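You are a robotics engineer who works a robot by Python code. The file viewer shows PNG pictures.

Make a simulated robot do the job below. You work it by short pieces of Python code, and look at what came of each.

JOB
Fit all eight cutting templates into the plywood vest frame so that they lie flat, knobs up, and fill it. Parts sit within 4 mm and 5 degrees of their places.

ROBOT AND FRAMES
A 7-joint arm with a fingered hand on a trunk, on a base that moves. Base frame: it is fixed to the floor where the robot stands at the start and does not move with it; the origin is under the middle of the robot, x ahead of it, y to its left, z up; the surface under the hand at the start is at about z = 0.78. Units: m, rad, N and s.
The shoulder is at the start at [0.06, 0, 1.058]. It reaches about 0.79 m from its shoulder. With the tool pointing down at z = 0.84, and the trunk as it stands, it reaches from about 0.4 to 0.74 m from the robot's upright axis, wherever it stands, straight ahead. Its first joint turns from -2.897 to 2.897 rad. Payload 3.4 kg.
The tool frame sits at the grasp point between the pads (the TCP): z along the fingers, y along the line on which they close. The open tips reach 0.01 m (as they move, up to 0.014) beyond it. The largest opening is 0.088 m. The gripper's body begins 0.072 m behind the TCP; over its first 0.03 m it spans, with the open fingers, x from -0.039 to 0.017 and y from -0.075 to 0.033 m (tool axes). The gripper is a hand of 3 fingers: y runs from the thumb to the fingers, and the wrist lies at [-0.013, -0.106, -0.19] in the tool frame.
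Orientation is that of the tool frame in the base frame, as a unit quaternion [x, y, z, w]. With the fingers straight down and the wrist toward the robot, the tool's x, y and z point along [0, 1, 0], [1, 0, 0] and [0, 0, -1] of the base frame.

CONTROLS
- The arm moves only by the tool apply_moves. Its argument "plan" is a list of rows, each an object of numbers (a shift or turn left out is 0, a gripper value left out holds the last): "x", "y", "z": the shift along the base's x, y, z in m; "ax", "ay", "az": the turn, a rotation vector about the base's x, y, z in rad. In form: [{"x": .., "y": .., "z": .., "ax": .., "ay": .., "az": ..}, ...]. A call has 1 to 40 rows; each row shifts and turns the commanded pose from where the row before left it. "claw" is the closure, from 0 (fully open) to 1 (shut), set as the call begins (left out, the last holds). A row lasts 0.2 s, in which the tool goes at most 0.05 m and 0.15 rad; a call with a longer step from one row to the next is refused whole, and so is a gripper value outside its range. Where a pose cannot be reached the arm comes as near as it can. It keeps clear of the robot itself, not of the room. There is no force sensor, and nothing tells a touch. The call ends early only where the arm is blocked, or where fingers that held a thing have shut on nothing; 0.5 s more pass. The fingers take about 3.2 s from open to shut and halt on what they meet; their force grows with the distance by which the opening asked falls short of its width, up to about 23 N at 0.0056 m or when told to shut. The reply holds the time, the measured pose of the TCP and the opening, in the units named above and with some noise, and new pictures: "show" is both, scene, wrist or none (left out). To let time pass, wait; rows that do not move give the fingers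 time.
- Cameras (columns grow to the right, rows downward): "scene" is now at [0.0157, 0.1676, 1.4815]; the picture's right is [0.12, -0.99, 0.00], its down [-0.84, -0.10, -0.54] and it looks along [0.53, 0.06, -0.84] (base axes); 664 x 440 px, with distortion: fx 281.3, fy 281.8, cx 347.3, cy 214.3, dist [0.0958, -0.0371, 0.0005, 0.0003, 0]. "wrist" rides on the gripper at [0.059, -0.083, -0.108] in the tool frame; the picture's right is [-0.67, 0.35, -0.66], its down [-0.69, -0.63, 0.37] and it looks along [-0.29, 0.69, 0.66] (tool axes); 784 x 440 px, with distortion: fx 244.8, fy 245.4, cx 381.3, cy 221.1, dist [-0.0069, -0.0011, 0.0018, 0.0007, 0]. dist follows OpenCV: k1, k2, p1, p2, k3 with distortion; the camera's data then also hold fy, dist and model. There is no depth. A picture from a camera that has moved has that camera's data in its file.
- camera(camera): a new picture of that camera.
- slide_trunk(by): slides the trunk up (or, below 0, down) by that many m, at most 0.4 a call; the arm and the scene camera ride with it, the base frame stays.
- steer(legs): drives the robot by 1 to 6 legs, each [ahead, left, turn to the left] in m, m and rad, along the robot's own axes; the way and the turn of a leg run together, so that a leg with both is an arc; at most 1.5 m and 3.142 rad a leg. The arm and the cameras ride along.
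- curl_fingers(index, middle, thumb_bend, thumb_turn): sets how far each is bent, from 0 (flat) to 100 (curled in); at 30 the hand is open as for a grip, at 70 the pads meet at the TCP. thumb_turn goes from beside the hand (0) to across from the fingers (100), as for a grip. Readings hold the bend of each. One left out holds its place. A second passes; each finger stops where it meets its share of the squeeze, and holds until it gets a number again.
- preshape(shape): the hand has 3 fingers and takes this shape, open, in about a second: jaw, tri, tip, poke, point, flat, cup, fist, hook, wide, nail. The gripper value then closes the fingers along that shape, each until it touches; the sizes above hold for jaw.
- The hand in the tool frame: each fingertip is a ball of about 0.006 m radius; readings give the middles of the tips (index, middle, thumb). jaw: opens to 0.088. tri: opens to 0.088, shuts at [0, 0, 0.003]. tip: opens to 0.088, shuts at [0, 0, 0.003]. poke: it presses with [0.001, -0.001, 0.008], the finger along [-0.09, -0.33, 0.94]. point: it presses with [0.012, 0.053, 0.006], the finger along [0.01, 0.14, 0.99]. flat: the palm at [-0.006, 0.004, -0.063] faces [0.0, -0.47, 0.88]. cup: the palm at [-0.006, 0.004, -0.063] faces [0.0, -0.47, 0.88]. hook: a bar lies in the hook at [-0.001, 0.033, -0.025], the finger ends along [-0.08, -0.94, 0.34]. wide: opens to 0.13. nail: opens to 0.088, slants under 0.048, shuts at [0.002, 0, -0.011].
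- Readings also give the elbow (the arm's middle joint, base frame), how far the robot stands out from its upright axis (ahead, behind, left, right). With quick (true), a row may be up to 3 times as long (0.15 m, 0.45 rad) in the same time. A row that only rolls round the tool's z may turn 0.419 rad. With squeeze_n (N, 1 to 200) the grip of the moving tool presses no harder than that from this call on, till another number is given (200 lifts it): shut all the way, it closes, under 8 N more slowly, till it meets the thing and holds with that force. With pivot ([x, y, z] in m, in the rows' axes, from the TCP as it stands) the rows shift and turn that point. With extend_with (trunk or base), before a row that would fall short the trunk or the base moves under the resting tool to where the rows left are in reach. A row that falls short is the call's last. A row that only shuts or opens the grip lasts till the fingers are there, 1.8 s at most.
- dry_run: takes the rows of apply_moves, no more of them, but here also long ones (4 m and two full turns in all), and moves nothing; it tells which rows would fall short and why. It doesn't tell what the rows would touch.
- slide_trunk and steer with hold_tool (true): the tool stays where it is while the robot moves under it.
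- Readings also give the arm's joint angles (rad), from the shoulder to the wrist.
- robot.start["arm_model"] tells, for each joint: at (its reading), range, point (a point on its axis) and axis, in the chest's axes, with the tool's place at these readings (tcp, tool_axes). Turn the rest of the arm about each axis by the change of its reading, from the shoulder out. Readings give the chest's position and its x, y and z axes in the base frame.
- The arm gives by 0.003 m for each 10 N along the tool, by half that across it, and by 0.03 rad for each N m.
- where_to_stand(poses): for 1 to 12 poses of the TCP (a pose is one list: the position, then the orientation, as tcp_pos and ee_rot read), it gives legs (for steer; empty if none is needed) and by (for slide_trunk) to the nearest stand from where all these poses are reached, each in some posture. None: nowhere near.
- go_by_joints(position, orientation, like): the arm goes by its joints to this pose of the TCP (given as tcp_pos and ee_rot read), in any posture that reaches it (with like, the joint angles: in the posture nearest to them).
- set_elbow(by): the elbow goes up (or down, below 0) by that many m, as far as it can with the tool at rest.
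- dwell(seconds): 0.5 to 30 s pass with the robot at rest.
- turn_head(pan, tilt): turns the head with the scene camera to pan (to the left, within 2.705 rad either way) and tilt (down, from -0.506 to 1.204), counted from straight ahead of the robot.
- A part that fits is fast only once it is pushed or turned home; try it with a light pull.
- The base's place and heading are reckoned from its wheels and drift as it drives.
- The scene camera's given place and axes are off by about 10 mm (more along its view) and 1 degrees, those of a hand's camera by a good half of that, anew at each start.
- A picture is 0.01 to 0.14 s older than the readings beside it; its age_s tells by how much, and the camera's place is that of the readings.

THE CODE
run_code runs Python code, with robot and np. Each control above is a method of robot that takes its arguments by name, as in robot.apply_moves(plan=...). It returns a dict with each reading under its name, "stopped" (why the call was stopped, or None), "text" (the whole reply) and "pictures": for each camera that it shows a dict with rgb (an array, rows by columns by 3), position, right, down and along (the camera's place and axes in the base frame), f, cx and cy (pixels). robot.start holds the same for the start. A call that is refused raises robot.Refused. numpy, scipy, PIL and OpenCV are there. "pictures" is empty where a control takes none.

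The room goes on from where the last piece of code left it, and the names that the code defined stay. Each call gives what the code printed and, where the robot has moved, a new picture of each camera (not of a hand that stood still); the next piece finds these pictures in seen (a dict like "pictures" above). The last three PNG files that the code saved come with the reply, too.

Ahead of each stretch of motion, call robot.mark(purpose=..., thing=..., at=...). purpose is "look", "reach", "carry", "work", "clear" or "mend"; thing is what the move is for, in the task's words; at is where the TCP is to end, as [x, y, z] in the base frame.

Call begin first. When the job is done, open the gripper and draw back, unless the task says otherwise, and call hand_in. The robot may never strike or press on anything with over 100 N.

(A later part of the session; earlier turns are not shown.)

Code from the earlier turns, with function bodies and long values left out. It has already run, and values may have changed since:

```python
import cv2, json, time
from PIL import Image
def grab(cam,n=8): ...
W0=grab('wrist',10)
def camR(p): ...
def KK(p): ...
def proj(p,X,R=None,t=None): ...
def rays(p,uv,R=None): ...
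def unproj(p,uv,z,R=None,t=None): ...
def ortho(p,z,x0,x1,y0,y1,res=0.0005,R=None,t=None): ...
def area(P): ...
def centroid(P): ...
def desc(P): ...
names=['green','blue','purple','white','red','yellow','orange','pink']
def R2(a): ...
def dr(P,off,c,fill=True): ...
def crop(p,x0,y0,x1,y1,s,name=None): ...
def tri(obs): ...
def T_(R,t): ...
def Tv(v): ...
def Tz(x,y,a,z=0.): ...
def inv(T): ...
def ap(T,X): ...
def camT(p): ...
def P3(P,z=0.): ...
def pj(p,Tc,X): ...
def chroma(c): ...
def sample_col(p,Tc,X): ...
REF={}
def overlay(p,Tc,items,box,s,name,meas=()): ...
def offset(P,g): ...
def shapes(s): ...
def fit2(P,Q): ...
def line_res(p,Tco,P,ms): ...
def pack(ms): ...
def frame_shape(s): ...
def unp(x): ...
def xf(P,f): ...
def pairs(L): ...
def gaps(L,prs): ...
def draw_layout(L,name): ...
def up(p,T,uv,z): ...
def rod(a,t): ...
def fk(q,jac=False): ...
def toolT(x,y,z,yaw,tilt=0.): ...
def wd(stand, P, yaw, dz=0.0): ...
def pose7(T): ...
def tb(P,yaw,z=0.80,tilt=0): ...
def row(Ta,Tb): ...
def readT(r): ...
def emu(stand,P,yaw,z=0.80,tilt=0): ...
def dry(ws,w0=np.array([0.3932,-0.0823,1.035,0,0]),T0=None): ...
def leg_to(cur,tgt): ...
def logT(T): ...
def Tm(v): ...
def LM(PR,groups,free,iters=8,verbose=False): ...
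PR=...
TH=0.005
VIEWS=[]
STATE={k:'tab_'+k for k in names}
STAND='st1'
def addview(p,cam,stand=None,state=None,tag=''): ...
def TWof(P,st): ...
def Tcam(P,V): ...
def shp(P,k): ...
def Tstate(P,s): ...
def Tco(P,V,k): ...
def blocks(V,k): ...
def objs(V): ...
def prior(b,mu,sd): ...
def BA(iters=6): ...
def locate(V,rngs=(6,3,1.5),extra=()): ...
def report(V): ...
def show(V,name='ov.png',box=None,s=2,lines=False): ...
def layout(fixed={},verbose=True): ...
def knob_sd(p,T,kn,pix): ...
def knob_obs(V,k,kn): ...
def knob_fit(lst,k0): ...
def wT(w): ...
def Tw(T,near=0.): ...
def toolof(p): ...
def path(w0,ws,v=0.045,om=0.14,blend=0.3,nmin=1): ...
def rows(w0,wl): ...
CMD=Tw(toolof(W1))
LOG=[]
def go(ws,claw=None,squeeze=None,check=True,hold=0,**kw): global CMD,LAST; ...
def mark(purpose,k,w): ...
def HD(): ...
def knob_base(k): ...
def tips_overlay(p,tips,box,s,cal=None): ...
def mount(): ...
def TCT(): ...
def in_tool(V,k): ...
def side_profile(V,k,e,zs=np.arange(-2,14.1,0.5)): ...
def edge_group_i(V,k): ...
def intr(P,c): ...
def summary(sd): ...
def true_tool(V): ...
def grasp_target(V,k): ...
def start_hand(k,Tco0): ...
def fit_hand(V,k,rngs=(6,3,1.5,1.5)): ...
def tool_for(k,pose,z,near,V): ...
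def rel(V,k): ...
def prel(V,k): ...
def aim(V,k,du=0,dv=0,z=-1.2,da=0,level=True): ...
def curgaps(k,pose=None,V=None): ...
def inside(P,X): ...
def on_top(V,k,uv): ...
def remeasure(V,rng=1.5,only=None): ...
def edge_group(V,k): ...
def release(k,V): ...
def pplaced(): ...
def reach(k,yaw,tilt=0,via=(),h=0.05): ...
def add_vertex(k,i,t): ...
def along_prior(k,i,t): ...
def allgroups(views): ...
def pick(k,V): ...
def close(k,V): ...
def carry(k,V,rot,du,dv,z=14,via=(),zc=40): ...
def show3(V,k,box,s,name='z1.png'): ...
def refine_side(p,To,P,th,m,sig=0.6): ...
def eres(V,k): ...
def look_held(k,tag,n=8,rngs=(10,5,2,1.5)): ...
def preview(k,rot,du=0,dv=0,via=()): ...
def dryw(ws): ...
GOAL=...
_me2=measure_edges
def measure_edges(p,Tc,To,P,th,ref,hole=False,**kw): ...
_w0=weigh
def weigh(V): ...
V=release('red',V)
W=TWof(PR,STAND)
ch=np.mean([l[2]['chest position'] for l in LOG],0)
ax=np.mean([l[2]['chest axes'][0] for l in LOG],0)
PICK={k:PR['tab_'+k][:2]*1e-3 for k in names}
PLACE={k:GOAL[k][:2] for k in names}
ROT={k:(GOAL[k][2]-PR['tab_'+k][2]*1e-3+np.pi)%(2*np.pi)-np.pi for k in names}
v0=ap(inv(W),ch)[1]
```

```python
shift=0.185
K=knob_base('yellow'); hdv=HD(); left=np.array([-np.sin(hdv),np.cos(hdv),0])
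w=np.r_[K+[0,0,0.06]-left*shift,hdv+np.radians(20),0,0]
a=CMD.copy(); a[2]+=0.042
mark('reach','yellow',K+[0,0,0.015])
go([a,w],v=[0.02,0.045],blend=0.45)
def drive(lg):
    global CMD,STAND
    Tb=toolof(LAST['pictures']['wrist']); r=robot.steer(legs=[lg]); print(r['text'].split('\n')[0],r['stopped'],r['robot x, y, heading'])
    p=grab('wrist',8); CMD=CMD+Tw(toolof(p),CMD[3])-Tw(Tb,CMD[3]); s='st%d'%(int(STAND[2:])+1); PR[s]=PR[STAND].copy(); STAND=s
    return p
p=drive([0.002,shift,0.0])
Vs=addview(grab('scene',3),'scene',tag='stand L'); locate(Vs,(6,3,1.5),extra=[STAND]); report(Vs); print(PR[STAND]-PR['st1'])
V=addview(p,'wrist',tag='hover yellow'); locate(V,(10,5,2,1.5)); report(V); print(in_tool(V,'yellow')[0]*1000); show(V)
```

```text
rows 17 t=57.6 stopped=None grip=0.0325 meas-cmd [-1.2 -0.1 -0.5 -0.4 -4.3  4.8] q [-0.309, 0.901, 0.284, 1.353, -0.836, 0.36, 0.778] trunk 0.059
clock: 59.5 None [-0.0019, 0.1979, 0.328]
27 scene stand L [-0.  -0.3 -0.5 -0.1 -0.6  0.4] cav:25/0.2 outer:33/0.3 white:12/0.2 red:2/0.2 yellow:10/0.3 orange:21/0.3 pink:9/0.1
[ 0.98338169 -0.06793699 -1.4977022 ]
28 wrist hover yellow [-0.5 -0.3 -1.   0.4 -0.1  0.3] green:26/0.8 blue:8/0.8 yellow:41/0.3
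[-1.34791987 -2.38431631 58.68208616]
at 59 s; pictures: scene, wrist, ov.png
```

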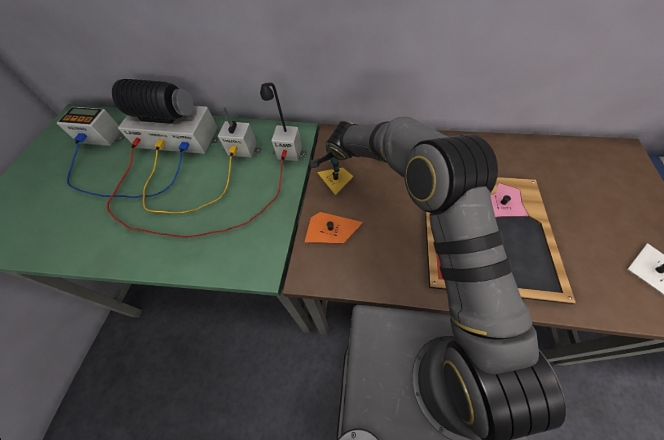

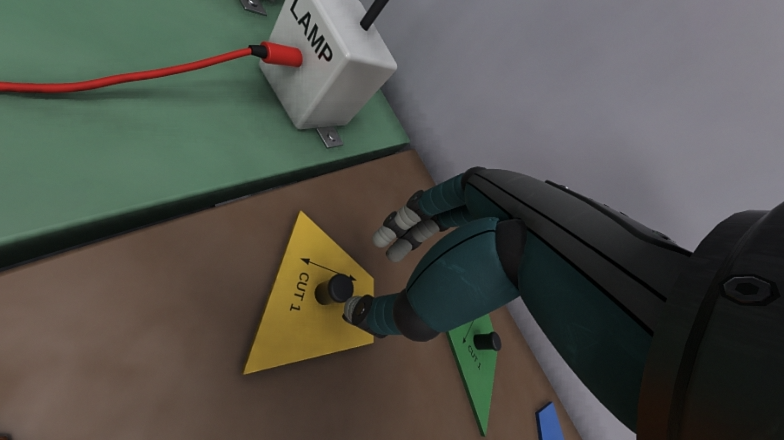

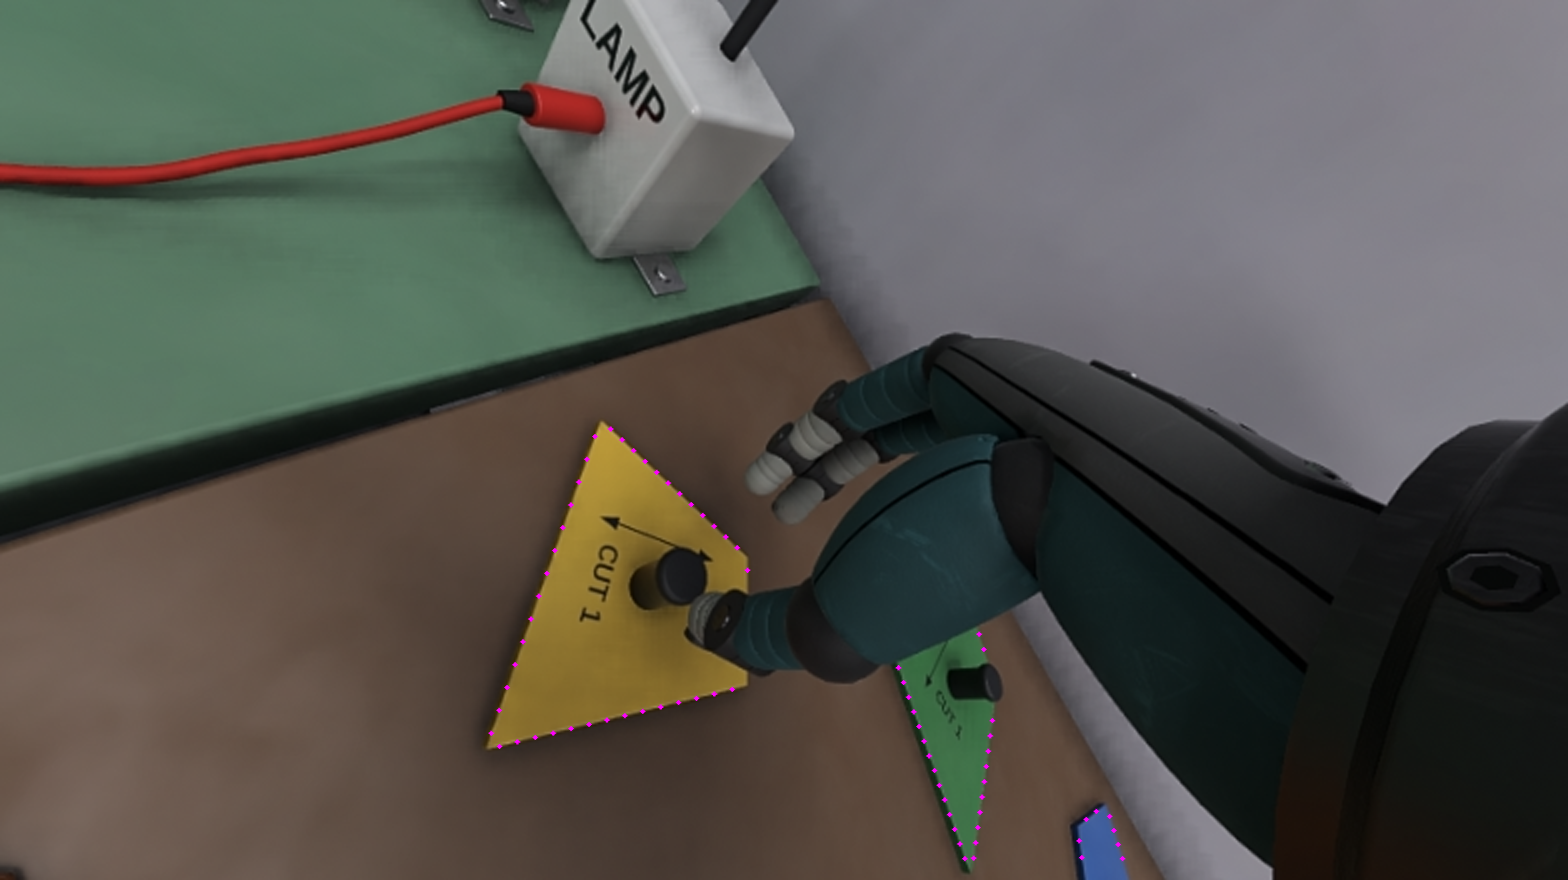

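```python
GP=np.array([-0.0003,-0.0005,0.0145])
preview('yellow',50)
V=pick('yellow',V)
if STATE['yellow'].startswith('hand'):
    cost,sd=BA(3); GOAL,L,PRS=layout(verbose=False); pplaced()
    V=carry('yellow',V,50,8,5,z=16); print(LAST['fingertips']); show(V)
```

```text
knob in tool [-1.3 -2.4 58.7]
place yaw 70.0 every row is in reach
knob in tool [-1.3 -2.4 58.7]
rows 5 t=60.8 stopped=None grip=0.0325 meas-cmd [-1.3 -2.  -0.5 -2.7 -5.2  5.8] q [-0.372, 0.988, 0.183, 1.337, -0.871, 0.262, 0.862] trunk 0.058
at [ 0.6 -0.4 15. ]
rows 1 t=62.6 stopped=None grip=0.0077 meas-cmd [-1.3 -1.9 -0.6 -2.7 -5.1  5.4] q [-0.374, 0.988, 0.182, 1.339, -0.871, 0.26, 0.864] trunk 0.058
[[0.0048, 0.0085, 0.0041], [-0.0089, 0.008, 0.0025], [0.0002, -0.0123, 0.0027]]
in hand: knob [-0.15  0.06 14.36] normal(mrad) [1. 8.] yaw -112.3 sd [0.  0.1 0.2 4.3 3.6 1.1] n 36
30 wrist closed yellow [ 0.4 -1.1  2.  -1.5  1.   0.5] yellow:36/0.2 green:30/0.4 blue:7/0.1
purple [ 0.06 -0.55] 0.21deg | red [-0.46 -0.77] -0.02deg | pink [0.22 0.58] 0.29deg
place yaw 67.5
rows 17 t=67.4 stopped=None grip=0.0077 meas-cmd [-1.3  0.6 -0.3  2.  -4.4  5.4] q [1.958, 1.384, 1.344, 2.114, -0.874, 1.03, -1.323] trunk 0.058
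in hand: knob [-0.62  0.76 14.93] normal(mrad) [31. 47.] yaw -113.1 sd [0.  0.1 0.2 3.7 3.8 1. ] n 34
31 wrist over place yellow [-0.  -0.1  0.3 -1.4  0.1  2.5] yellow:37/0.2 cav:33/0.5 outer:32/0.2 purple:7/0.3 red:13/0.4 orange:17/0.8 pink:24/0.1
yellow e0:n14 w3.8 r+0.52 e1:n14 w0.0 r-0.00 e3:n9 w0.0 r-0.01
yellow du,dv [6.67 4.52] z 15.27 yaw(deg) 0.82 tilt [-60. -10.] corner z [11.6 18.1 17.2 14.2]
gaps: red3-yellow3 7.1,5.7; yellow0-cav0 4.7,6.2
[[0.0048, 0.0085, 0.0041], [-0.0101, 0.0078, 0.003], [-0.0004, -0.0114, 0.0021]]
at 67 s; pictures: scene, wrist, ov.png
```

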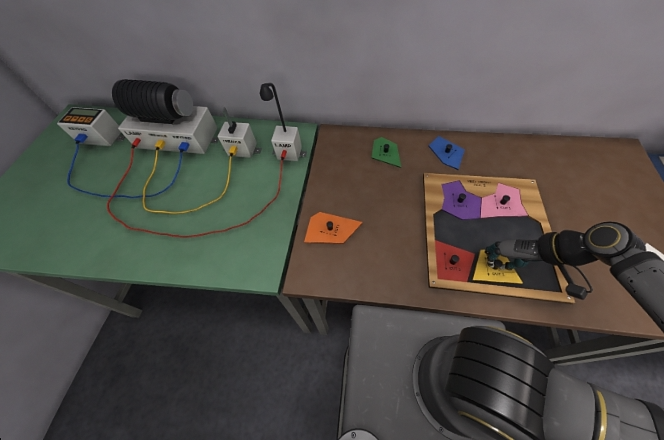

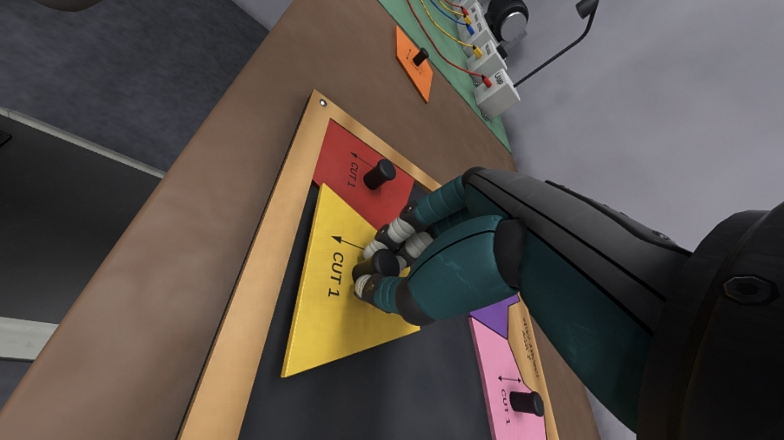

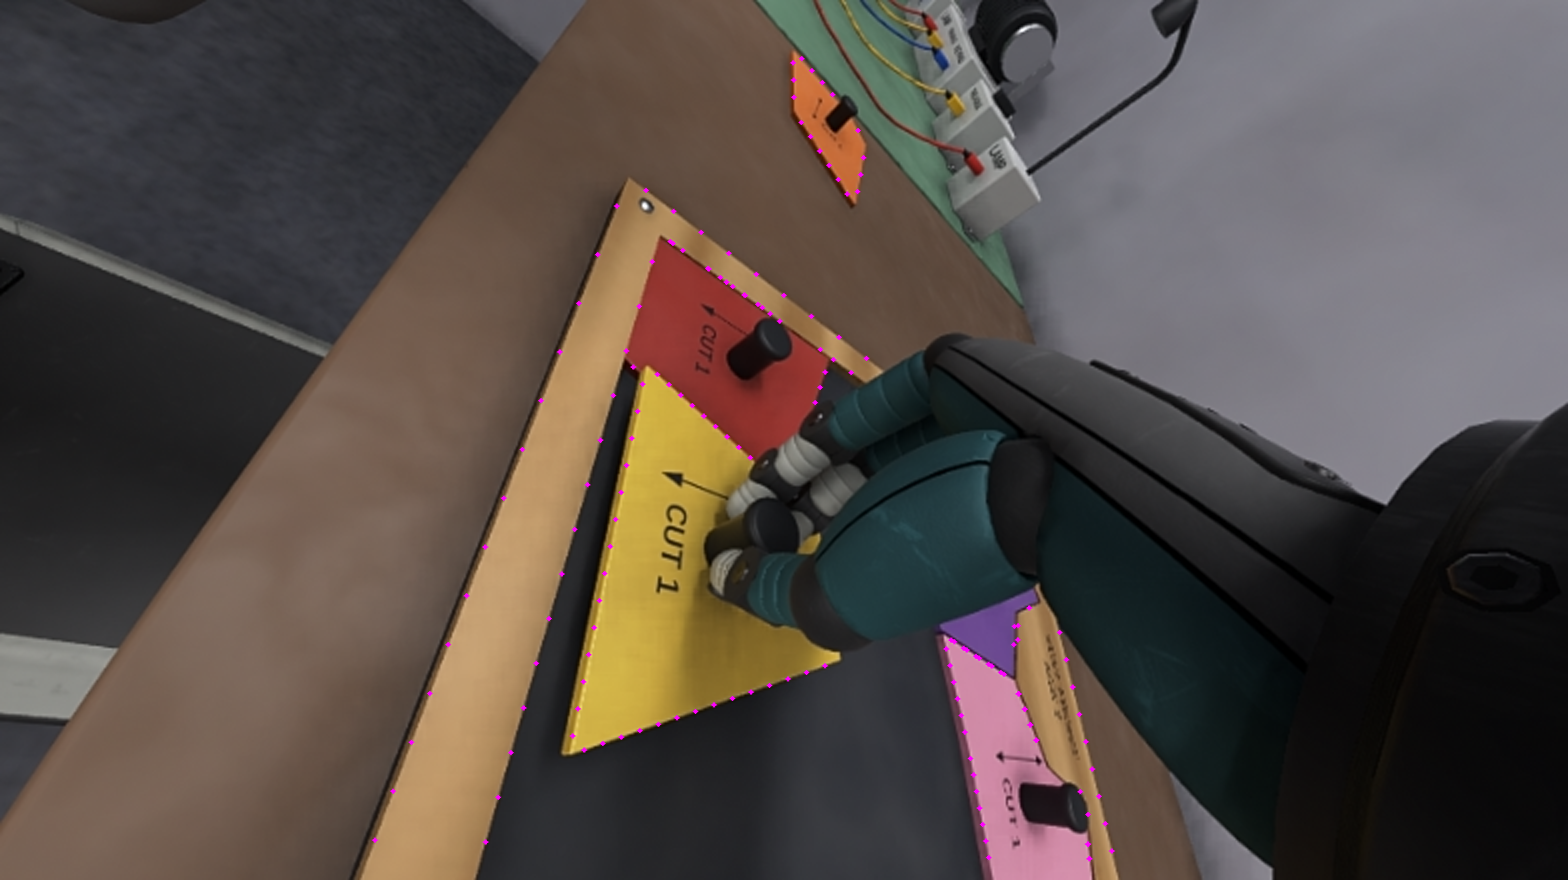

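```python
def rect(V,k,T=None,res=0.0003,h=0.04):
    g=np.arange(-h,h,res); X,Y=np.meshgrid(g,g); T=Tco(PR,V,k) if T is None else T
    uv=pj(V['p'],np.eye(4),ap(T,np.stack([X,Y,0*X],-1))).astype(np.float32)
    return cv2.remap(V['p']['rgb'],uv[...,0],uv[...,1],cv2.INTER_CUBIC),g
def refview(k): return [v for v in VIEWS if v['tag']=='hover '+k and v['cam']=='wrist'][-1]
ims=[rect(refview('yellow'),'yellow')[0],rect(VIEWS[30],'yellow')[0],rect(V,'yellow')[0],rect(refview('pink'),'pink')[0],rect(refview('red'),'red')[0],rect(refview('purple'),'purple')[0]]
im=np.clip(np.vstack([np.hstack(ims[:3])[::-1],np.hstack(ims[3:])[::-1]]),0,255).astype(np.uint8); Image.fromarray(cv2.resize(im,None,fx=2,fy=2)).save('z2.png')
show3(V,'yellow',(260,170,440,390),5); eres(V,'yellow'); summary(sd)
```

```text
yellow e0:n14 w3.8 r+0.52 e1:n14 w0.0 r-0.00 e3:n9 w0.0 r-0.01
cal_scene [-7.5 -3.8 11.  -4.  -5.2 17.6] [1.2 1.  2.3 2.3 1.8 2. ]
cal_wrist [-0.2  0.2  5.3  4.1  6.4 -1.1] [0.3 0.3 0.6 1.4 1.6 1.1]
in_scene [0.3 2.1 2.7] [2.5 0.8 1.8]
in_wrist [-1.8  0.4  2.6] [1.4 1.4 0.9]
z [791.8] [0.6]
zt [-7.3] [0.]
zp [-1.3] [0.]
bias [0.6 0.8 1.8 0.8] [0.2 0.3 0.2 0.2]
st0 [  315.8   146.2 -1244.2] [1.2 1.2 2.6]
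st1 [  315.3   146.2 -1243.3] [0.4 0.4 1.4]
st2 [  316.    145.4 -1246.1] [1.3 0.9 2.1]
[140.  190.  115.  210.  105.  249.9 110.  300.   55.  320.1  40.  280.
 260.  160.  -19.9 340. ]
at 67 s; pictures: z2.png, z1.png
```

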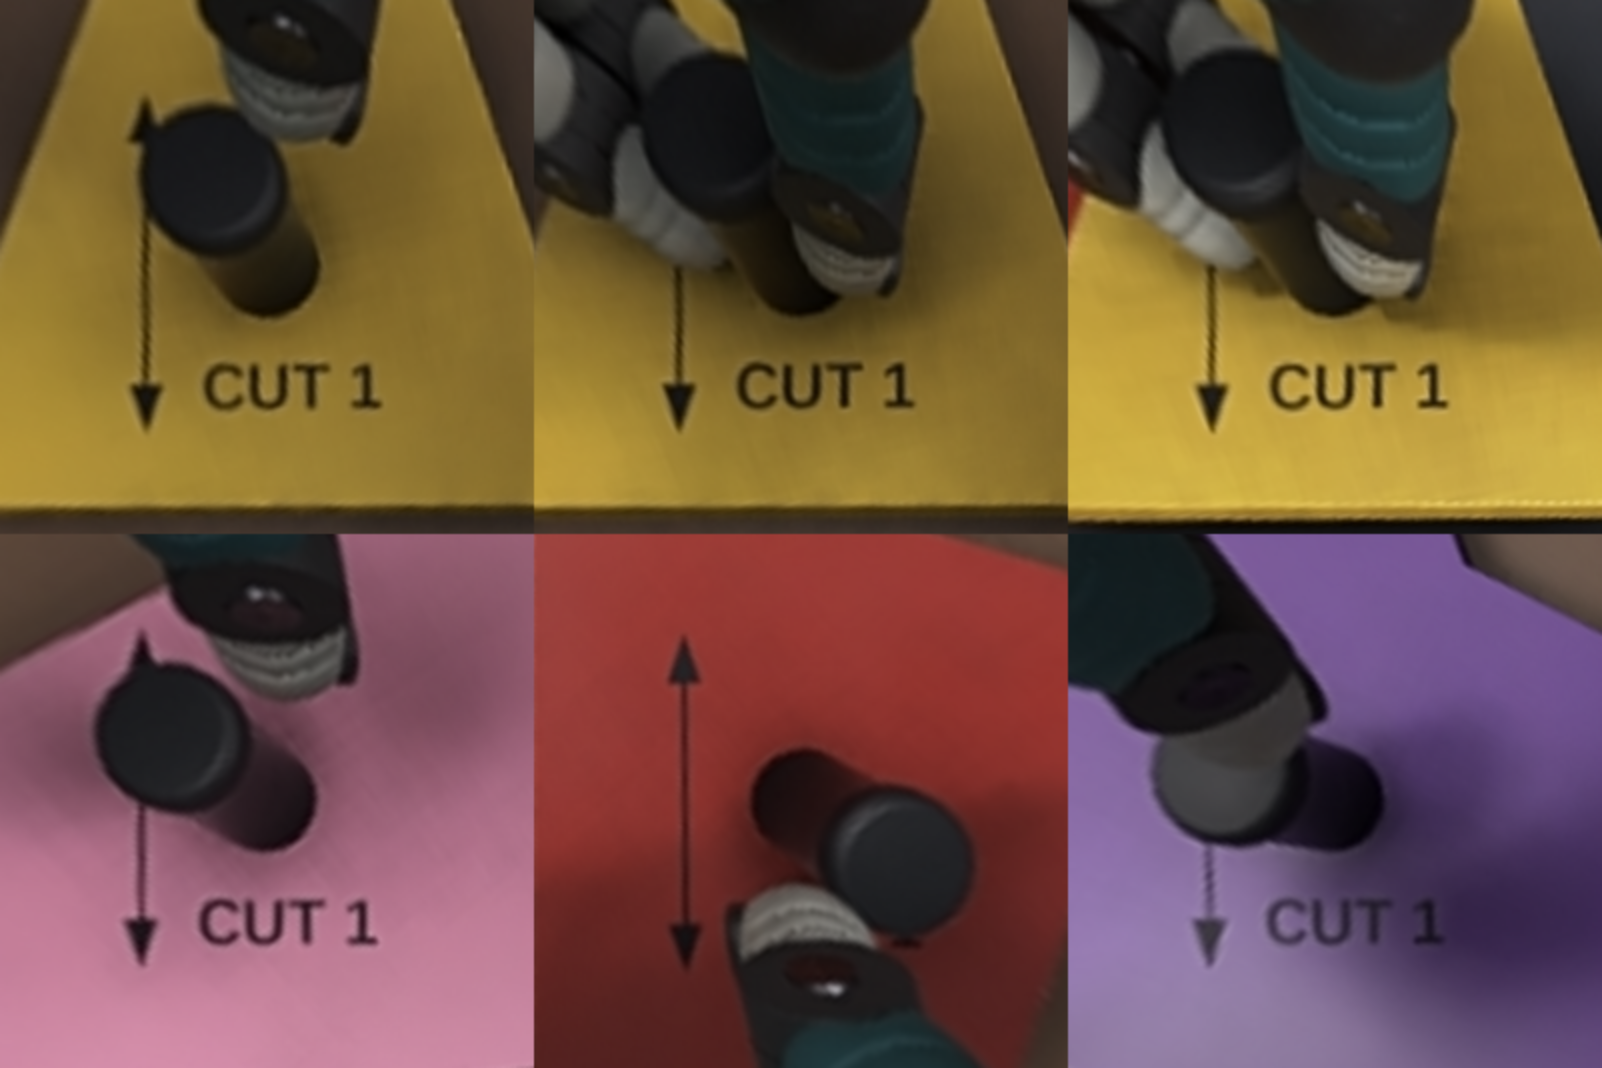

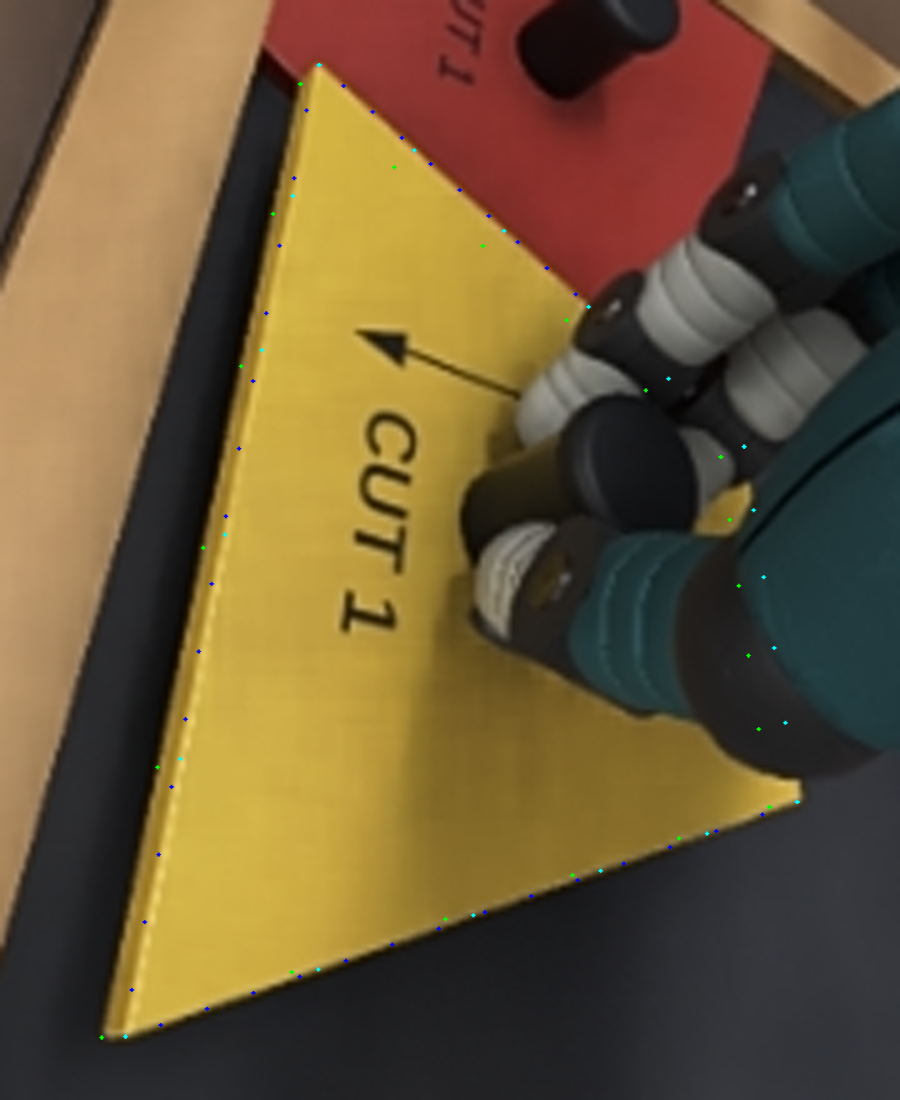

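```python
from scipy.ndimage import gaussian_filter, grey_closing
RES=0.0003
def dark(im,k):
    I=im[...,int(np.argmax(REF[k]))]+5; bg=gaussian_filter(grey_closing(I,size=(21,21)),2); return (1-I/bg).astype(np.float32)
imr,gg=rect(VIEWS[29],'yellow'); DT=dark(imr,'yellow')
def ix(mm): return int(round((mm*1e-3+0.04)/RES))
TPL=[];MK=[]
for (x0,x1,y0,y1) in[(-23,-13,-27,-13),(-11.5,3.4,-24,-12),(3.4,19.5,-24,-12)]:
    TPL.append(DT[ix(y0):ix(y1),ix(x0):ix(x1)].copy()); MK.append([gg[ix(x0):ix(x1)].mean()*1000,gg[ix(y0):ix(y1)].mean()*1000])
TPL.append(TPL[0][::-1].copy()); MK.append([MK[0][0],-MK[0][1]]); MK=np.array(MK); PR['mk']=MK.ravel().copy(); PR['knob']=np.array([0,0,9.2,22.8,21.])
AN=np.linspace(0,2*np.pi,72,endpoint=False); CC=np.c_[np.cos(AN),np.sin(AN)]
def head_pts(P): 
    q=P['knob']*1e-3; return np.vstack([P3(CC*q[2]+q[:2],q[3]),P3(CC*q[2]+q[:2],q[4])])
def measure_marks(V,k):
    T=Tco(PR,V,k); p=V['p']; V.setdefault('F',{}).pop(k,None); V.setdefault('K',{}).pop(k,None)
    if V['cam']!='wrist' or T[2,3]<0.03 or np.linalg.norm(T[:3,3])>0.33 or np.hypot(*T[:2,3])>2.2*T[2,3]: return
    im,_=rect(V,k); D=dark(im,k); out=[]
    for i,t in enumerate(TPL):
        h,w=t.shape; m=PR['mk'].reshape(-1,2)[i]; s=8; y0=ix(m[1])-h//2-s; x0=ix(m[0])-w//2-s; sub=D[y0:y0+h+2*s,x0:x0+w+2*s]
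        if (im[y0+s:y0+h+s,x0+s:x0+w+s].sum(-1)==0).any(): continue
        R=cv2.matchTemplate(sub,t,cv2.TM_CCOEFF_NORMED); a,b=np.unravel_index(R.argmax(),R.shape)
        if R[a,b]<0.86 or a in(0,2*s) or b in(0,2*s): continue
        da=.5*(R[a-1,b]-R[a+1,b])/(R[a-1,b]-2*R[a,b]+R[a+1,b]); db=.5*(R[a,b-1]-R[a,b+1])/(R[a,b-1]-2*R[a,b]+R[a,b+1])
        X=[(x0+b+db+(w-1)/2)*RES-0.04,(y0+a+da+(h-1)/2)*RES-0.04,0]; out.append((i,*pj(p,np.eye(4),ap(T,X)),R[a,b]))
    if out: V['F'][k]=np.array(out)
    if np.linalg.norm(T[:3,3])<0.24:
        uv=pj(p,np.eye(4),ap(T,head_pts(PR))); o=[]; I=p['rgb'].max(-1); dd=np.arange(-3.5,3.51,0.25)
        for n in CC[::3]:
            q=uv[(uv@n).argmax()]
            if not(6<q[0]<777 and 6<q[1]<433): continue
            G=(q+dd[:,None,None]*n+np.array([-1,0,1.])[None,:,None]*np.array([n[1],-n[0]])).astype(np.float32); pr=cv2.remap(I,G[...,0],G[...,1],cv2.INTER_LINEAR).mean(1)
            g=pr[4:]-pr[:-4]; j=int(g[4:-4].argmax())+6; lo,hi=pr[j-6],pr[j+6]
            if hi-lo<30 or lo>75 or hi<1.8*lo: continue
            seg=np.maximum.accumulate(pr[j-6:j+7]); o.append((*n,q@n+np.interp((lo+hi)/2,seg,dd[j-6:j+7])))
        if len(o)>2: V['K'][k]=np.array(o)
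_rm2=remeasure
def remeasure(V,rng=1.5,only=None):
    _rm2(V,rng,only)
    for k in (only or objs(V)):
        if k in names: measure_marks(V,k)
def edge_group(V,k):
    b,fn,rob=edge_group_i(V,k); s=V['M'][k].get('s',1.); F=V.get('F',{}).get(k); Kn=V.get('K',{}).get(k)
    if k in names: s=s*np.array([2. if (m.get('lit') or (m['w']>0.5 and np.linalg.norm(m['side'])>0.55*np.linalg.norm(m['top']))) else 1. for m in V['M'][k]['raw']])
    if F is None and Kn is None: return (b,lambda P:fn(P)/s,rob)
    def f2(P):
        o=[fn(P)/s]; T=Tco(P,V,k); q=intr(P,'wrist')
        if F is not None: o.append(((pj(q,np.eye(4),ap(T,P3(P['mk'].reshape(-1,2)[F[:,0].astype(int)]*1e-3)))-F[:,1:3])/0.09).ravel())
        if Kn is not None: o.append(((pj(q,np.eye(4),ap(T,head_pts(P)))@Kn[:,:2].T).max(0)-Kn[:,2])/0.25)
        return np.concatenate(o)
    return (b+['mk','knob'],f2,rob)
t0=time.time()
for v in VIEWS:
    for k in objs(v):
        if k in names: measure_marks(v,k)
print([(v['i'],{k[:3]:len(f) for k,f in v['F'].items()},{k[:3]:len(f) for k,f in v['K'].items()}) for v in VIEWS if v['F']])
_ag3=allgroups
def allgroups(views): return _ag3(views)+[prior('mk',MK.ravel(),0.2),prior('knob',np.array([0,0,9.2,22.8,21.]),1.)]
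cost,sd=BA(5); print(time.time()-t0,PR['mk'].round(2),PR['knob'].round(2)); summary(sd); GOAL,L,PRS=layout(); pplaced()
print({k:np.degrees(GOAL[k][2]).round(2) for k in names},{k:(centroid(shp(PR,k))*1000).round(2) for k in names})
fit_hand(VIEWS[30],'yellow',(2,)); fit_hand(V,'yellow',(4,)); prel(V,'yellow'); print(edge_group(V,'yellow')[1](PR).round(1))
```

```text
[(4, {'pur': 3, 'whi': 2}, {'pur': 10}), (6, {'pur': 3}, {'pur': 17}), (7, {'pur': 3}, {'pur': 3}), (8, {'pur': 3}, {'pur': 10}), (9, {'pur': 3}, {'pur': 10}), (10, {'pur': 3}, {'pur': 10}), (11, {'pur': 3}, {'pur': 10}), (12, {'pur': 3}, {'pur': 8}), (13, {'ora': 4, 'pin': 3}, {'pin': 20}), (14, {'ora': 4, 'pin': 3}, {'pin': 14}), (15, {'ora': 4, 'pin': 3}, {'pin': 8}), (16, {'pur': 2, 'pin': 3}, {'pin': 9}), (17, {'pur': 2, 'pin': 3}, {'pur': 20, 'pin': 9}), (18, {'pur': 3, 'pin': 3}, {'pur': 21, 'pin': 8}), (19, {'pur': 2, 'pin': 3}, {'pur': 22, 'pin': 15}), (20, {'gre': 1, 'red': 2, 'yel': 1, 'ora': 3}, {'red': 19}), (21, {'gre': 2, 'red': 1, 'yel': 1, 'ora': 1}, {'red': 9}), (22, {'gre': 2, 'red': 2, 'yel': 1, 'ora': 1}, {'red': 7}), (23, {'pur': 3, 'red': 2, 'pin': 1}, {}), (24, {'pur': 3, 'red': 2, 'pin': 2}, {'pur': 6}), (25, {'pur': 3, 'red': 2, 'pin': 1}, {}), (26, {'pur': 3, 'red': 1, 'pin': 1}, {'red': 15}), (28, {'yel': 4}, {'yel': 19}), (29, {'gre': 2, 'yel': 3}, {'yel': 15}), (30, {'gre': 2, 'yel': 3}, {'yel': 10}), (31, {'red': 3, 'yel': 3, 'pin': 4}, {'red': 20, 'yel': 11})]
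6.524706602096558 [-18.   -20.31  -4.17 -18.38  11.23 -18.32 -18.08  20.5 ] [-0.36  0.36  9.21 22.84 19.73]
cal_scene [-7.4 -4.  10.9 -3.5 -5.5 17.6] [1.1 1.  2.3 2.3 1.8 1.9]
cal_wrist [-0.1  0.2  4.6  5.4  8.5 -0.6] [0.3 0.3 0.6 1.2 1.4 1. ]
in_scene [0.6 2.5 3.4] [2.5 0.8 1.8]
in_wrist [-4.  -2.5  3.9] [1.2 1.2 0.7]
z [792.1] [0.6]
zt [-7.3] [0.]
zp [-1.2] [0.]
bias [ 0.5  1.  -1.   3.7] [0.2 0.3 0.2 0.2]
st0 [  316.1   146.3 -1244.3] [1.2 1.2 2.5]
st1 [  315.4   146.1 -1243.8] [0.3 0.4 1.3]
st2 [  316.2   145.  -1246. ] [1.  0.8 1.7]
[140.  190.1 114.9 210.2 105.  249.8 109.9 300.   55.1 320.   40.2 280.1
 260.1 160.  -19.9 339.9]
gap piece, frame [1.57 0.75] rms 0.24
green0-cav14 0.5,0.5; green1-red0 1.6,1.5; green2-white2 1.3,1.8; green3-purple5 1.4,1.3; green4-cav13 1.2,0.8; blue0-orange2 1.3,1.5; blue1-white4 1.7,1.7; blue2-yellow1 1.5,1.4; blue3-cav0 1.0,0.6; blue4-cav1 0.8,0.6; purple0-cav8 1.0,0.7; purple1-cav9 0.7,0.8; purple2-cav10 0.7,0.4; purple3-cav11 0.8,0.4; purple4-cav12 1.6,1.4; purple6-white1 2.2,1.5; purple7-pink7 1.9,1.8; white0-pink0 1.7,1.5; white3-yellow2 1.4,2.0; white5-orange1 1.7,1.4; red1-cav14 0.7,0.5; red2-cav0 0.7,0.9; red3-yellow3 1.5,1.3; yellow0-cav0 0.7,0.8; orange0-pink1 1.4,1.5; orange3-cav1 0.7,0.7; orange4-cav2 0.7,0.8; pink2-cav3 0.9,0.8; pink3-cav4 0.8,0.5; pink4-cav5 0.8,0.7; pink5-cav6 0.9,0.1; pink6-cav7 0.6,0.7
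purple [ 0.01 -0.14] 0.35deg | red [-0.6  -0.52] -0.07deg | pink [0.19 0.59] 0.24deg
{'green': np.float64(-0.99), 'blue': np.float64(-0.15), 'purple': np.float64(-0.84), 'white': np.float64(-0.93), 'red': np.float64(-0.48), 'yellow': np.float64(-0.26), 'orange': np.float64(-0.78), 'pink': np.float64(-0.67)} {'green': array([-0.34, -0.58]), 'blue': array([ 0.29, -0.21]), 'purple': array([0.04, 0.33]), 'white': array([0.21, 0.4 ]), 'red': array([-0.53,  0.47]), 'yellow': array([-0.06,  0.14]), 'orange': array([-0.59, -0.09]), 'pink': array([-0.09,  0.29])}
in hand: knob [-0.3   0.07 14.27] normal(mrad) [-0.  2.] yaw -112.17 sd [0.  0.1 0.1 3.1 1.5 0.7] n 36
in hand: knob [-0.4   0.45 14.22] normal(mrad) [30. 51.] yaw -113.01 sd [0.  0.1 0.1 2.8 1.4 0.8] n 35
yellow du,dv [7.07 4.34] z 15.82 yaw(deg) 0.78 tilt [-64.  -8.] corner z [12.  19.  17.7 14.5]
[-1.1 -0.7 -0.5 -0.8 -0.4 -0.8 -0.3 -0.5 -0.3 -0.3 -0.5 -0.4 -0.1 -0.5
 -0.  -0.2  0.1  0.2  0.5  0.1  0.2  0.6  0.2 -0.1  0.1 -0.7 -0.2  0.1
 -0.   0.1 -0.1 -0.   0.1 -0.1 -0.1 -0.   1.7  0.5 -0.1  1.5 -1.   0.1
 -0.7 -1.1 -0.6 -0.3 -1.  -0.3 -0.3  0.4 -0.1 -0.6]
at 67 s; pictures: none, as the robot has not moved
```

```python
PR['mz']=np.array([0.4])
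def edge_group(V,k):
    b,fn,rob=edge_group_i(V,k); s=V['M'][k].get('s',1.); F=V.get('F',{}).get(k); Kn=V.get('K',{}).get(k)
    if k in names: s=s*np.array([2. if (m.get('lit') or (m['w']>0.5 and np.linalg.norm(m['side'])>0.55*np.linalg.norm(m['top']))) else 1. for m in V['M'][k]['raw']])
    if F is None and Kn is None: return (b,lambda P:fn(P)/s,rob)
    def f2(P):
        o=[fn(P)/s]; T=Tco(P,V,k); q=intr(P,'wrist')
        if F is not None: o.append(((pj(q,np.eye(4),ap(T,P3(P['mk'].reshape(-1,2)[F[:,0].astype(int)],P['mz'][0])*1e-3))-F[:,1:3])/0.1).ravel())
        if Kn is not None: o.append(((pj(q,np.eye(4),ap(T,head_pts(P)))@Kn[:,:2].T).max(0)-Kn[:,2])/0.3)
        return np.concatenate(o)
    return (b+['mk','knob','mz'],f2,rob)
cost,sd=BA(8); print(cost,PR['mz'],PR['mk'].round(2),PR['knob'].round(2)); summary(sd); GOAL,L,PRS=layout(); pplaced()
print({k:float(np.degrees(GOAL[k][2]).round(2)) for k in names},{k:(centroid(shp(PR,k))*1000).round(2) for k in names})
fit_hand(V,'yellow',(4,)); prel(V,'yellow')
```

```text
1401.057660725926 [0.78980867] [-17.96 -20.26  -4.13 -18.38  11.24 -18.38 -18.16  20.5 ] [-0.43  0.31  9.2  23.36 20.23]
cal_scene [-7.5 -3.8 11.2 -3.8 -5.1 17.7] [1.1 1.  2.3 2.2 1.8 1.9]
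cal_wrist [-0.2  0.2  5.   4.4  7.2 -0.6] [0.3 0.3 0.6 1.2 1.4 1. ]
in_scene [0.5 2.2 2.9] [2.5 0.8 1.8]
in_wrist [-2.7 -0.6  3. ] [1.2 1.2 0.7]
z [791.8] [0.6]
zt [-7.3] [0.]
zp [-1.3] [0.]
bias [0.6 0.7 1.5 1.1] [0.2 0.3 0.2 0.2]
st0 [  316.1   146.1 -1244.4] [1.2 1.2 2.5]
st1 [  315.3   146.2 -1243.7] [0.3 0.4 1.3]
st2 [  316.    145.3 -1245.9] [1.  0.8 1.7]
[140.  190.  114.9 210.  105.  249.9 109.9 300.   55.  320.1  40.  280.
 260.  160.  -20.  339.9]
gap piece, frame [1.39 0.87] rms 0.26
green0-cav14 0.6,1.1; green1-red0 1.4,1.3; green2-white2 1.4,1.6; green3-purple5 1.3,1.2; green4-cav13 1.1,0.9; blue0-orange2 1.1,1.5; blue1-white4 1.4,1.3; blue2-yellow1 1.3,1.3; blue3-cav0 0.9,0.7; blue4-cav1 0.8,0.8; purple0-cav8 1.1,0.9; purple1-cav9 0.9,1.0; purple2-cav10 0.5,0.4; purple3-cav11 1.4,0.1; purple4-cav12 1.8,1.6; purple6-white1 1.7,1.1; purple7-pink7 1.7,1.7; white0-pink0 1.5,1.2; white3-yellow2 1.1,1.6; white5-orange1 1.6,1.3; red1-cav14 0.9,0.7; red2-cav0 0.7,1.1; red3-yellow3 1.4,1.2; yellow0-cav0 0.8,0.9; orange0-pink1 1.2,1.4; orange3-cav1 0.9,0.9; orange4-cav2 1.0,0.9; pink2-cav3 1.0,0.9; pink3-cav4 0.9,0.6; pink4-cav5 0.9,0.9; pink5-cav6 1.0,0.3; pink6-cav7 0.6,0.7
purple [0.06 0.15] 0.24deg | red [-0.57 -0.57] -0.06deg | pink [0.13 0.64] 0.21deg
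{'green': -0.38, 'blue': -0.06, 'purple': -0.59, 'white': -0.9, 'red': -0.4, 'yellow': -0.33, 'orange': -0.31, 'pink': -0.56} {'green': array([-0.28,  0.27]), 'blue': array([ 0.37, -0.27]), 'purple': array([-0.05,  0.32]), 'white': array([-0.67,  0.46]), 'red': array([-0.42,  0.25]), 'yellow': array([-0.36,  0.37]), 'orange': array([-0.53,  0.36]), 'pink': array([-0.37,  0.31])}
in hand: knob [-0.34  0.52 14.51] normal(mrad) [29. 51.] yaw -112.97 sd [0.  0.1 0.1 2.9 1.4 0.8] n 34
yellow du,dv [7.02 4.28] z 15.85 yaw(deg) 0.78 tilt [-63.  -7.] corner z [12.1 19.  17.7 14.5]
at 67 s; pictures: none, as the robot has not moved
```

```python
r=go([aim(V,'yellow',6,3.5,10),aim(V,'yellow',6,3.5,1.8)],v=[0.004,0.004],om=0.04)
V=look_held('yellow','in recess',rngs=(4,2)); prel(V,'yellow'); curgaps('yellow',V=V); print(LAST['fingertips'])
show3(V,'yellow',(240,110,440,390),4)
```

```text
rows 5 t=68.8 stopped=None grip=0.0068 meas-cmd [ 0.1 -0.1 -0.7 -4.8 -3.7  6.1] q [1.953, 1.436, 1.299, 2.068, -0.853, 1.035, -1.358] trunk 0.058
in hand: knob [7.000e-01 1.000e-02 1.451e+01] normal(mrad) [-10.  28.] yaw -114.08 sd [0.  0.1 0.1 4.8 2.2 1. ] n 37
32 wrist in recess [-0.7 -1.2 -0.3  0.2  0.4  1.1] yellow:37/0.4 cav:26/0.4 outer:29/0.2 purple:6/0.2 red:19/0.4 orange:17/0.3 pink:26/0.1
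yellow e0:n14 w4.1 r+0.05 e1:n14 w0.0 r-0.02 e3:n9 w0.0 r-0.22
yellow du,dv [6.01 2.26] z 1.75 yaw(deg) 0.77 tilt [37. 26.] corner z [ 4.8  0.7 -0.4  1.6]
gaps: red3-yellow3 7.4,6.0; yellow0-cav0 2.3,3.8
[[0.0058, 0.0086, 0.0036], [-0.0089, 0.0073, 0.0032], [0.0, -0.0118, 0.0022]]
at 69 s; pictures: scene, wrist, z1.png
```

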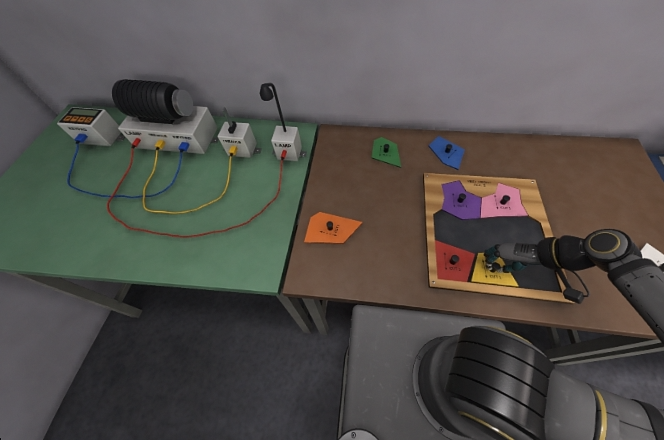

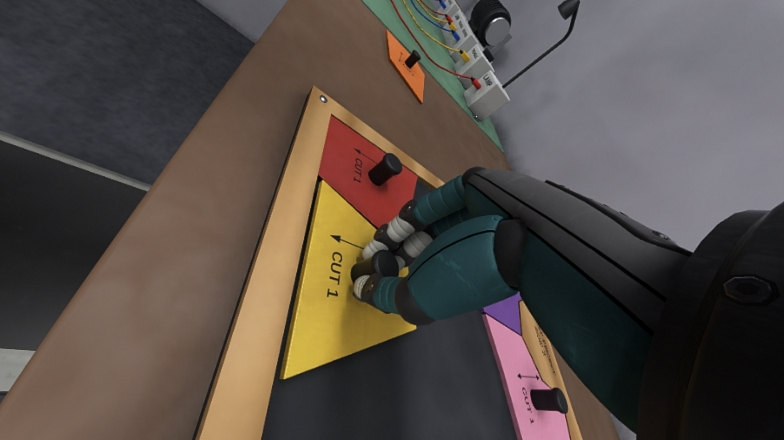

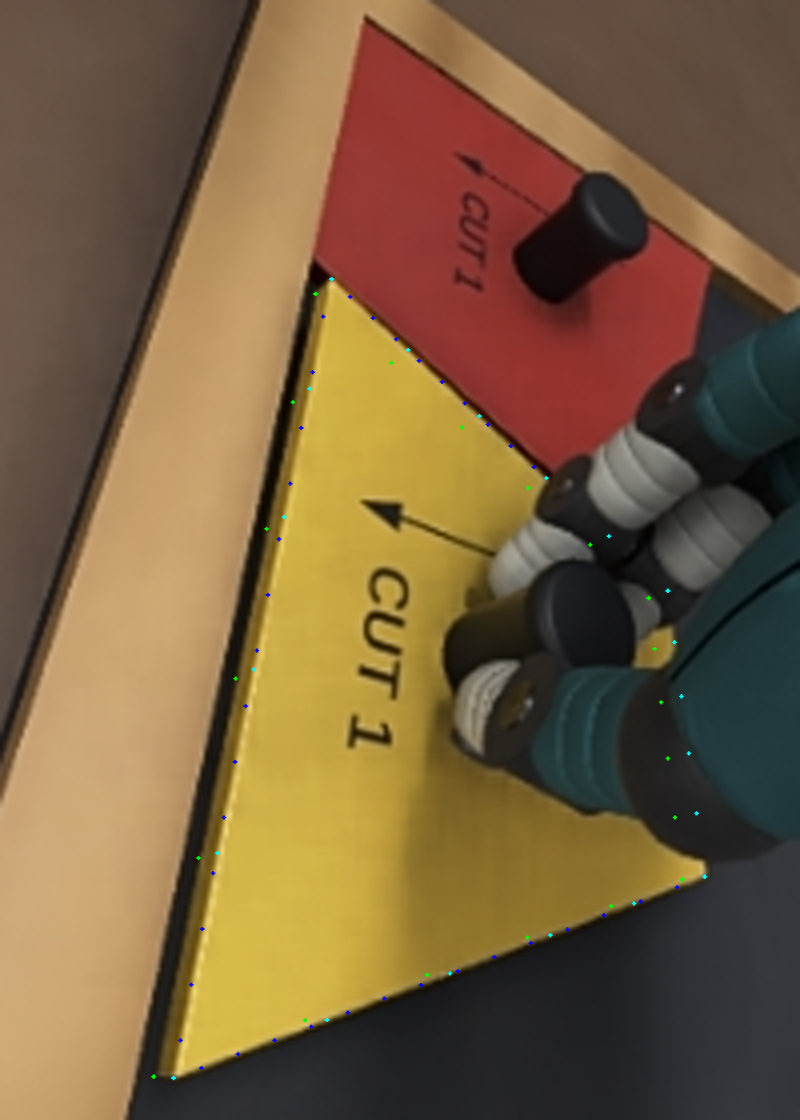

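```python
curgaps('yellow',GOAL['yellow']+[-0.0016,-0.0007,0])
r=go([aim(V,'yellow',5,2,0.4),aim(V,'yellow',-1.6,-0.7,0.2),aim(V,'yellow',-1.6,-0.7,-1.5)],v=[0.002,0.003,0.0015],om=0.04)
V=look_held('yellow','seated',rngs=(4,2)); prel(V,'yellow'); curgaps('yellow',V=V); print(LAST['fingertips'])
show3(V,'yellow',(240,110,440,390),4)
```

```text
gaps: red3-yellow3 0.5,0.3; yellow0-cav0 0.1,0.2
rows 6 t=70.4 stopped=None grip=0.0068 meas-cmd [-1.4  0.4 -0.4  0.2 -0.9  1.7] q [1.983, 1.414, 1.288, 2.14, -0.892, 0.967, -1.337] trunk 0.058
in hand: knob [ 0.46  0.07 14.57] normal(mrad) [-7. 31.] yaw -113.82 sd [0.  0.1 0.1 5.1 2.6 1.1] n 37
33 wrist seated [ 0.1  0.2 -0.1 -0.2 -0.3  1.3] yellow:37/0.3 cav:28/0.2 outer:30/0.2 purple:5/0.2 red:27/0.5 orange:18/0.4 pink:23/0.1
yellow e0:n14 w4.0 r-0.91 e1:n14 w0.0 r-0.02 e3:n9 w0.0 r-0.05
yellow du,dv [-1.49 -0.52] z -1.47 yaw(deg) 0.01 tilt [ 1. -1.] corner z [-1.5 -1.5 -1.4 -1.4]
gaps: red3-yellow3 0.5,0.3; yellow0-cav0 0.2,0.3
[[0.006, 0.0097, 0.0033], [-0.0089, 0.0073, 0.0032], [0.0, -0.0118, 0.0022]]
at 70 s; pictures: scene, wrist, z1.png
```

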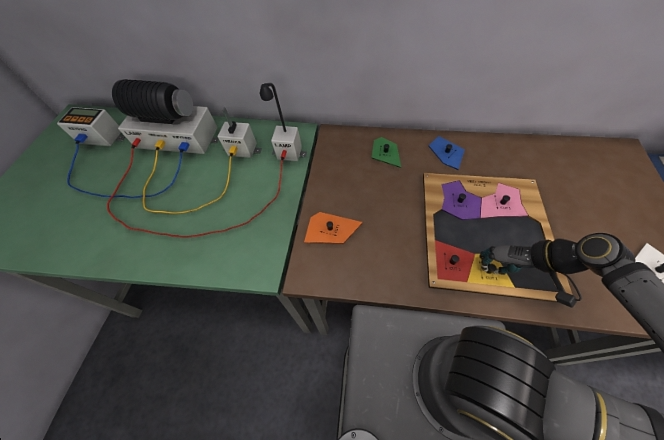

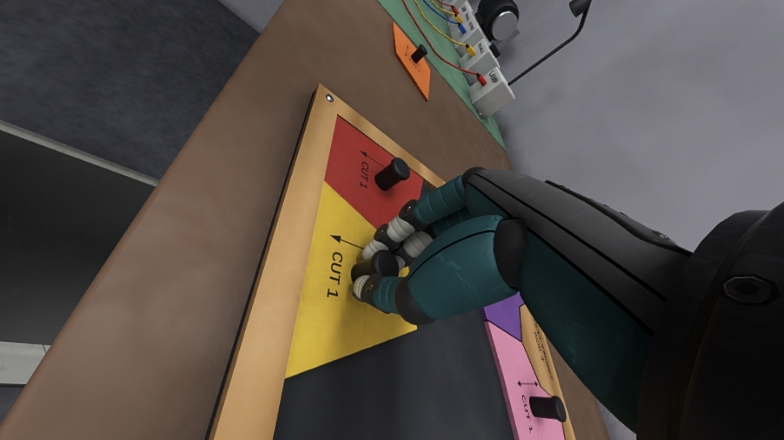

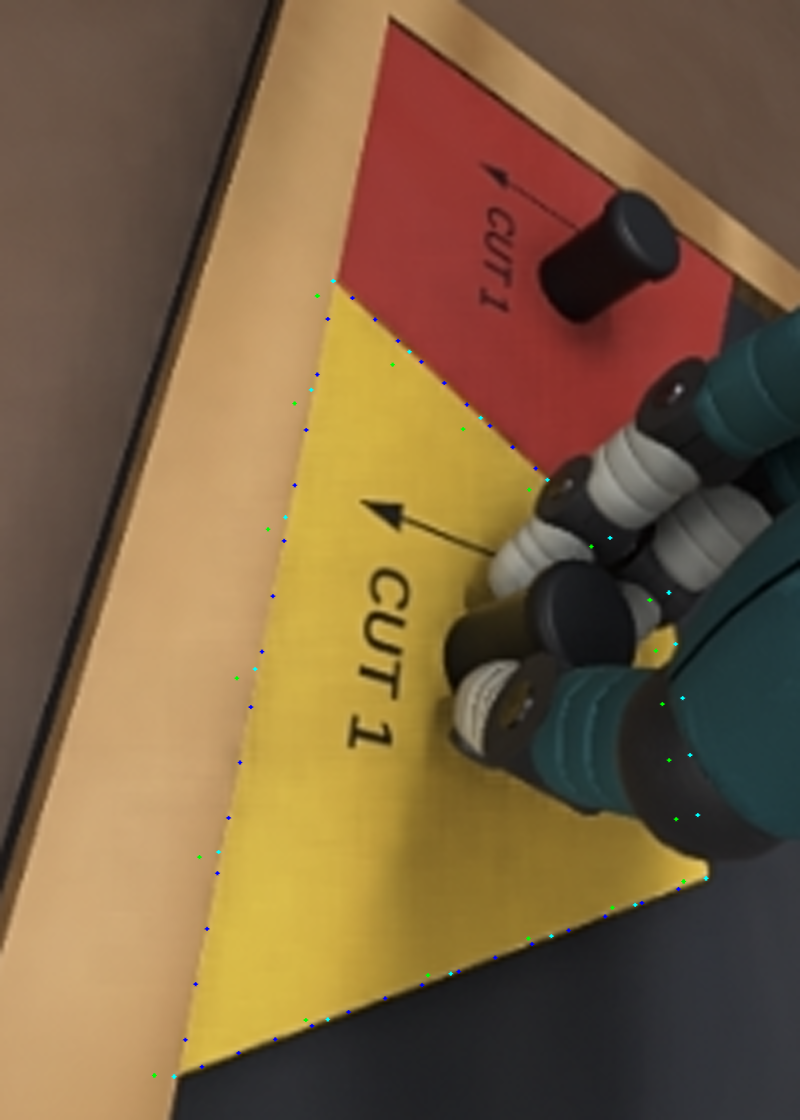

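```python
V=release('yellow',V)
def preview2(k,yaw,tilt,rot):
    K=knob_base(k); w=np.r_[K+[0,0,0.015],HD()+np.radians(yaw),0,-np.radians(tilt)]; a0=CMD.copy(); a0[2]+=0.042; a=w.copy(); a[2]+=0.047
    Ttp=inv(wT(w))@TWof(PR,STAND)@Tstate(PR,STATE[k]); e=Tw(TWof(PR,STAND)@Tz(*GOAL[k],-0.001)@inv(Ttp),w[3]+np.radians(rot)); b=e.copy(); b[2]+=0.041
    t=dryw([a0,a,w,a,b,e]); print(k,yaw,tilt,'place yaw',np.degrees(e[3]-HD()).round(1),t); return t.startswith('every')
if preview2('blue',-5,4,-144):
    V=reach('blue',-5,4); print(in_tool(V,'blue')[0]*1000); show(V)
```

```text
rows 1 t=72.0 stopped=None grip=0.0336 meas-cmd [-1.9  0.3 -0.4  0.6 -0.4  1.8] q [1.983, 1.414, 1.288, 2.142, -0.892, 0.969, -1.337] trunk 0.058
34 wrist released yellow [ 0.2  0.2 -0.1 -0.1 -0.5  1.4] cav:17/0.2 outer:28/0.1 purple:2/0.1 red:17/0.4 yellow:34/0.1 orange:18/0.4 pink:23/0.2
purple [0.06 0.15] 0.24deg | red [-0.57 -0.57] -0.06deg | yellow [-1.39 -0.59] -0.04deg | pink [0.13 0.64] 0.21deg
gaps: red3-yellow3 0.6,0.4; yellow0-cav0 0.2,0.2
knob in tool [ 0.   0.1 14.4]
blue -5 4 place yaw -149.0 every row is in reach
rows 14 t=76.0 stopped=None grip=0.0337 meas-cmd [-1.7 -0.6  0.6 -1.6 -2.7  4. ] q [0.396, 1.299, 0.663, 0.792, -0.932, 0.52, 0.351] trunk 0.058
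35 wrist hover blue [-0.   1.   1.   5.6 -4.7  1.7] green:25/1.1 blue:53/0.6
[-0.33435033 -2.51300621 49.34588569]
at 76 s; pictures: scene, wrist, ov.png
```

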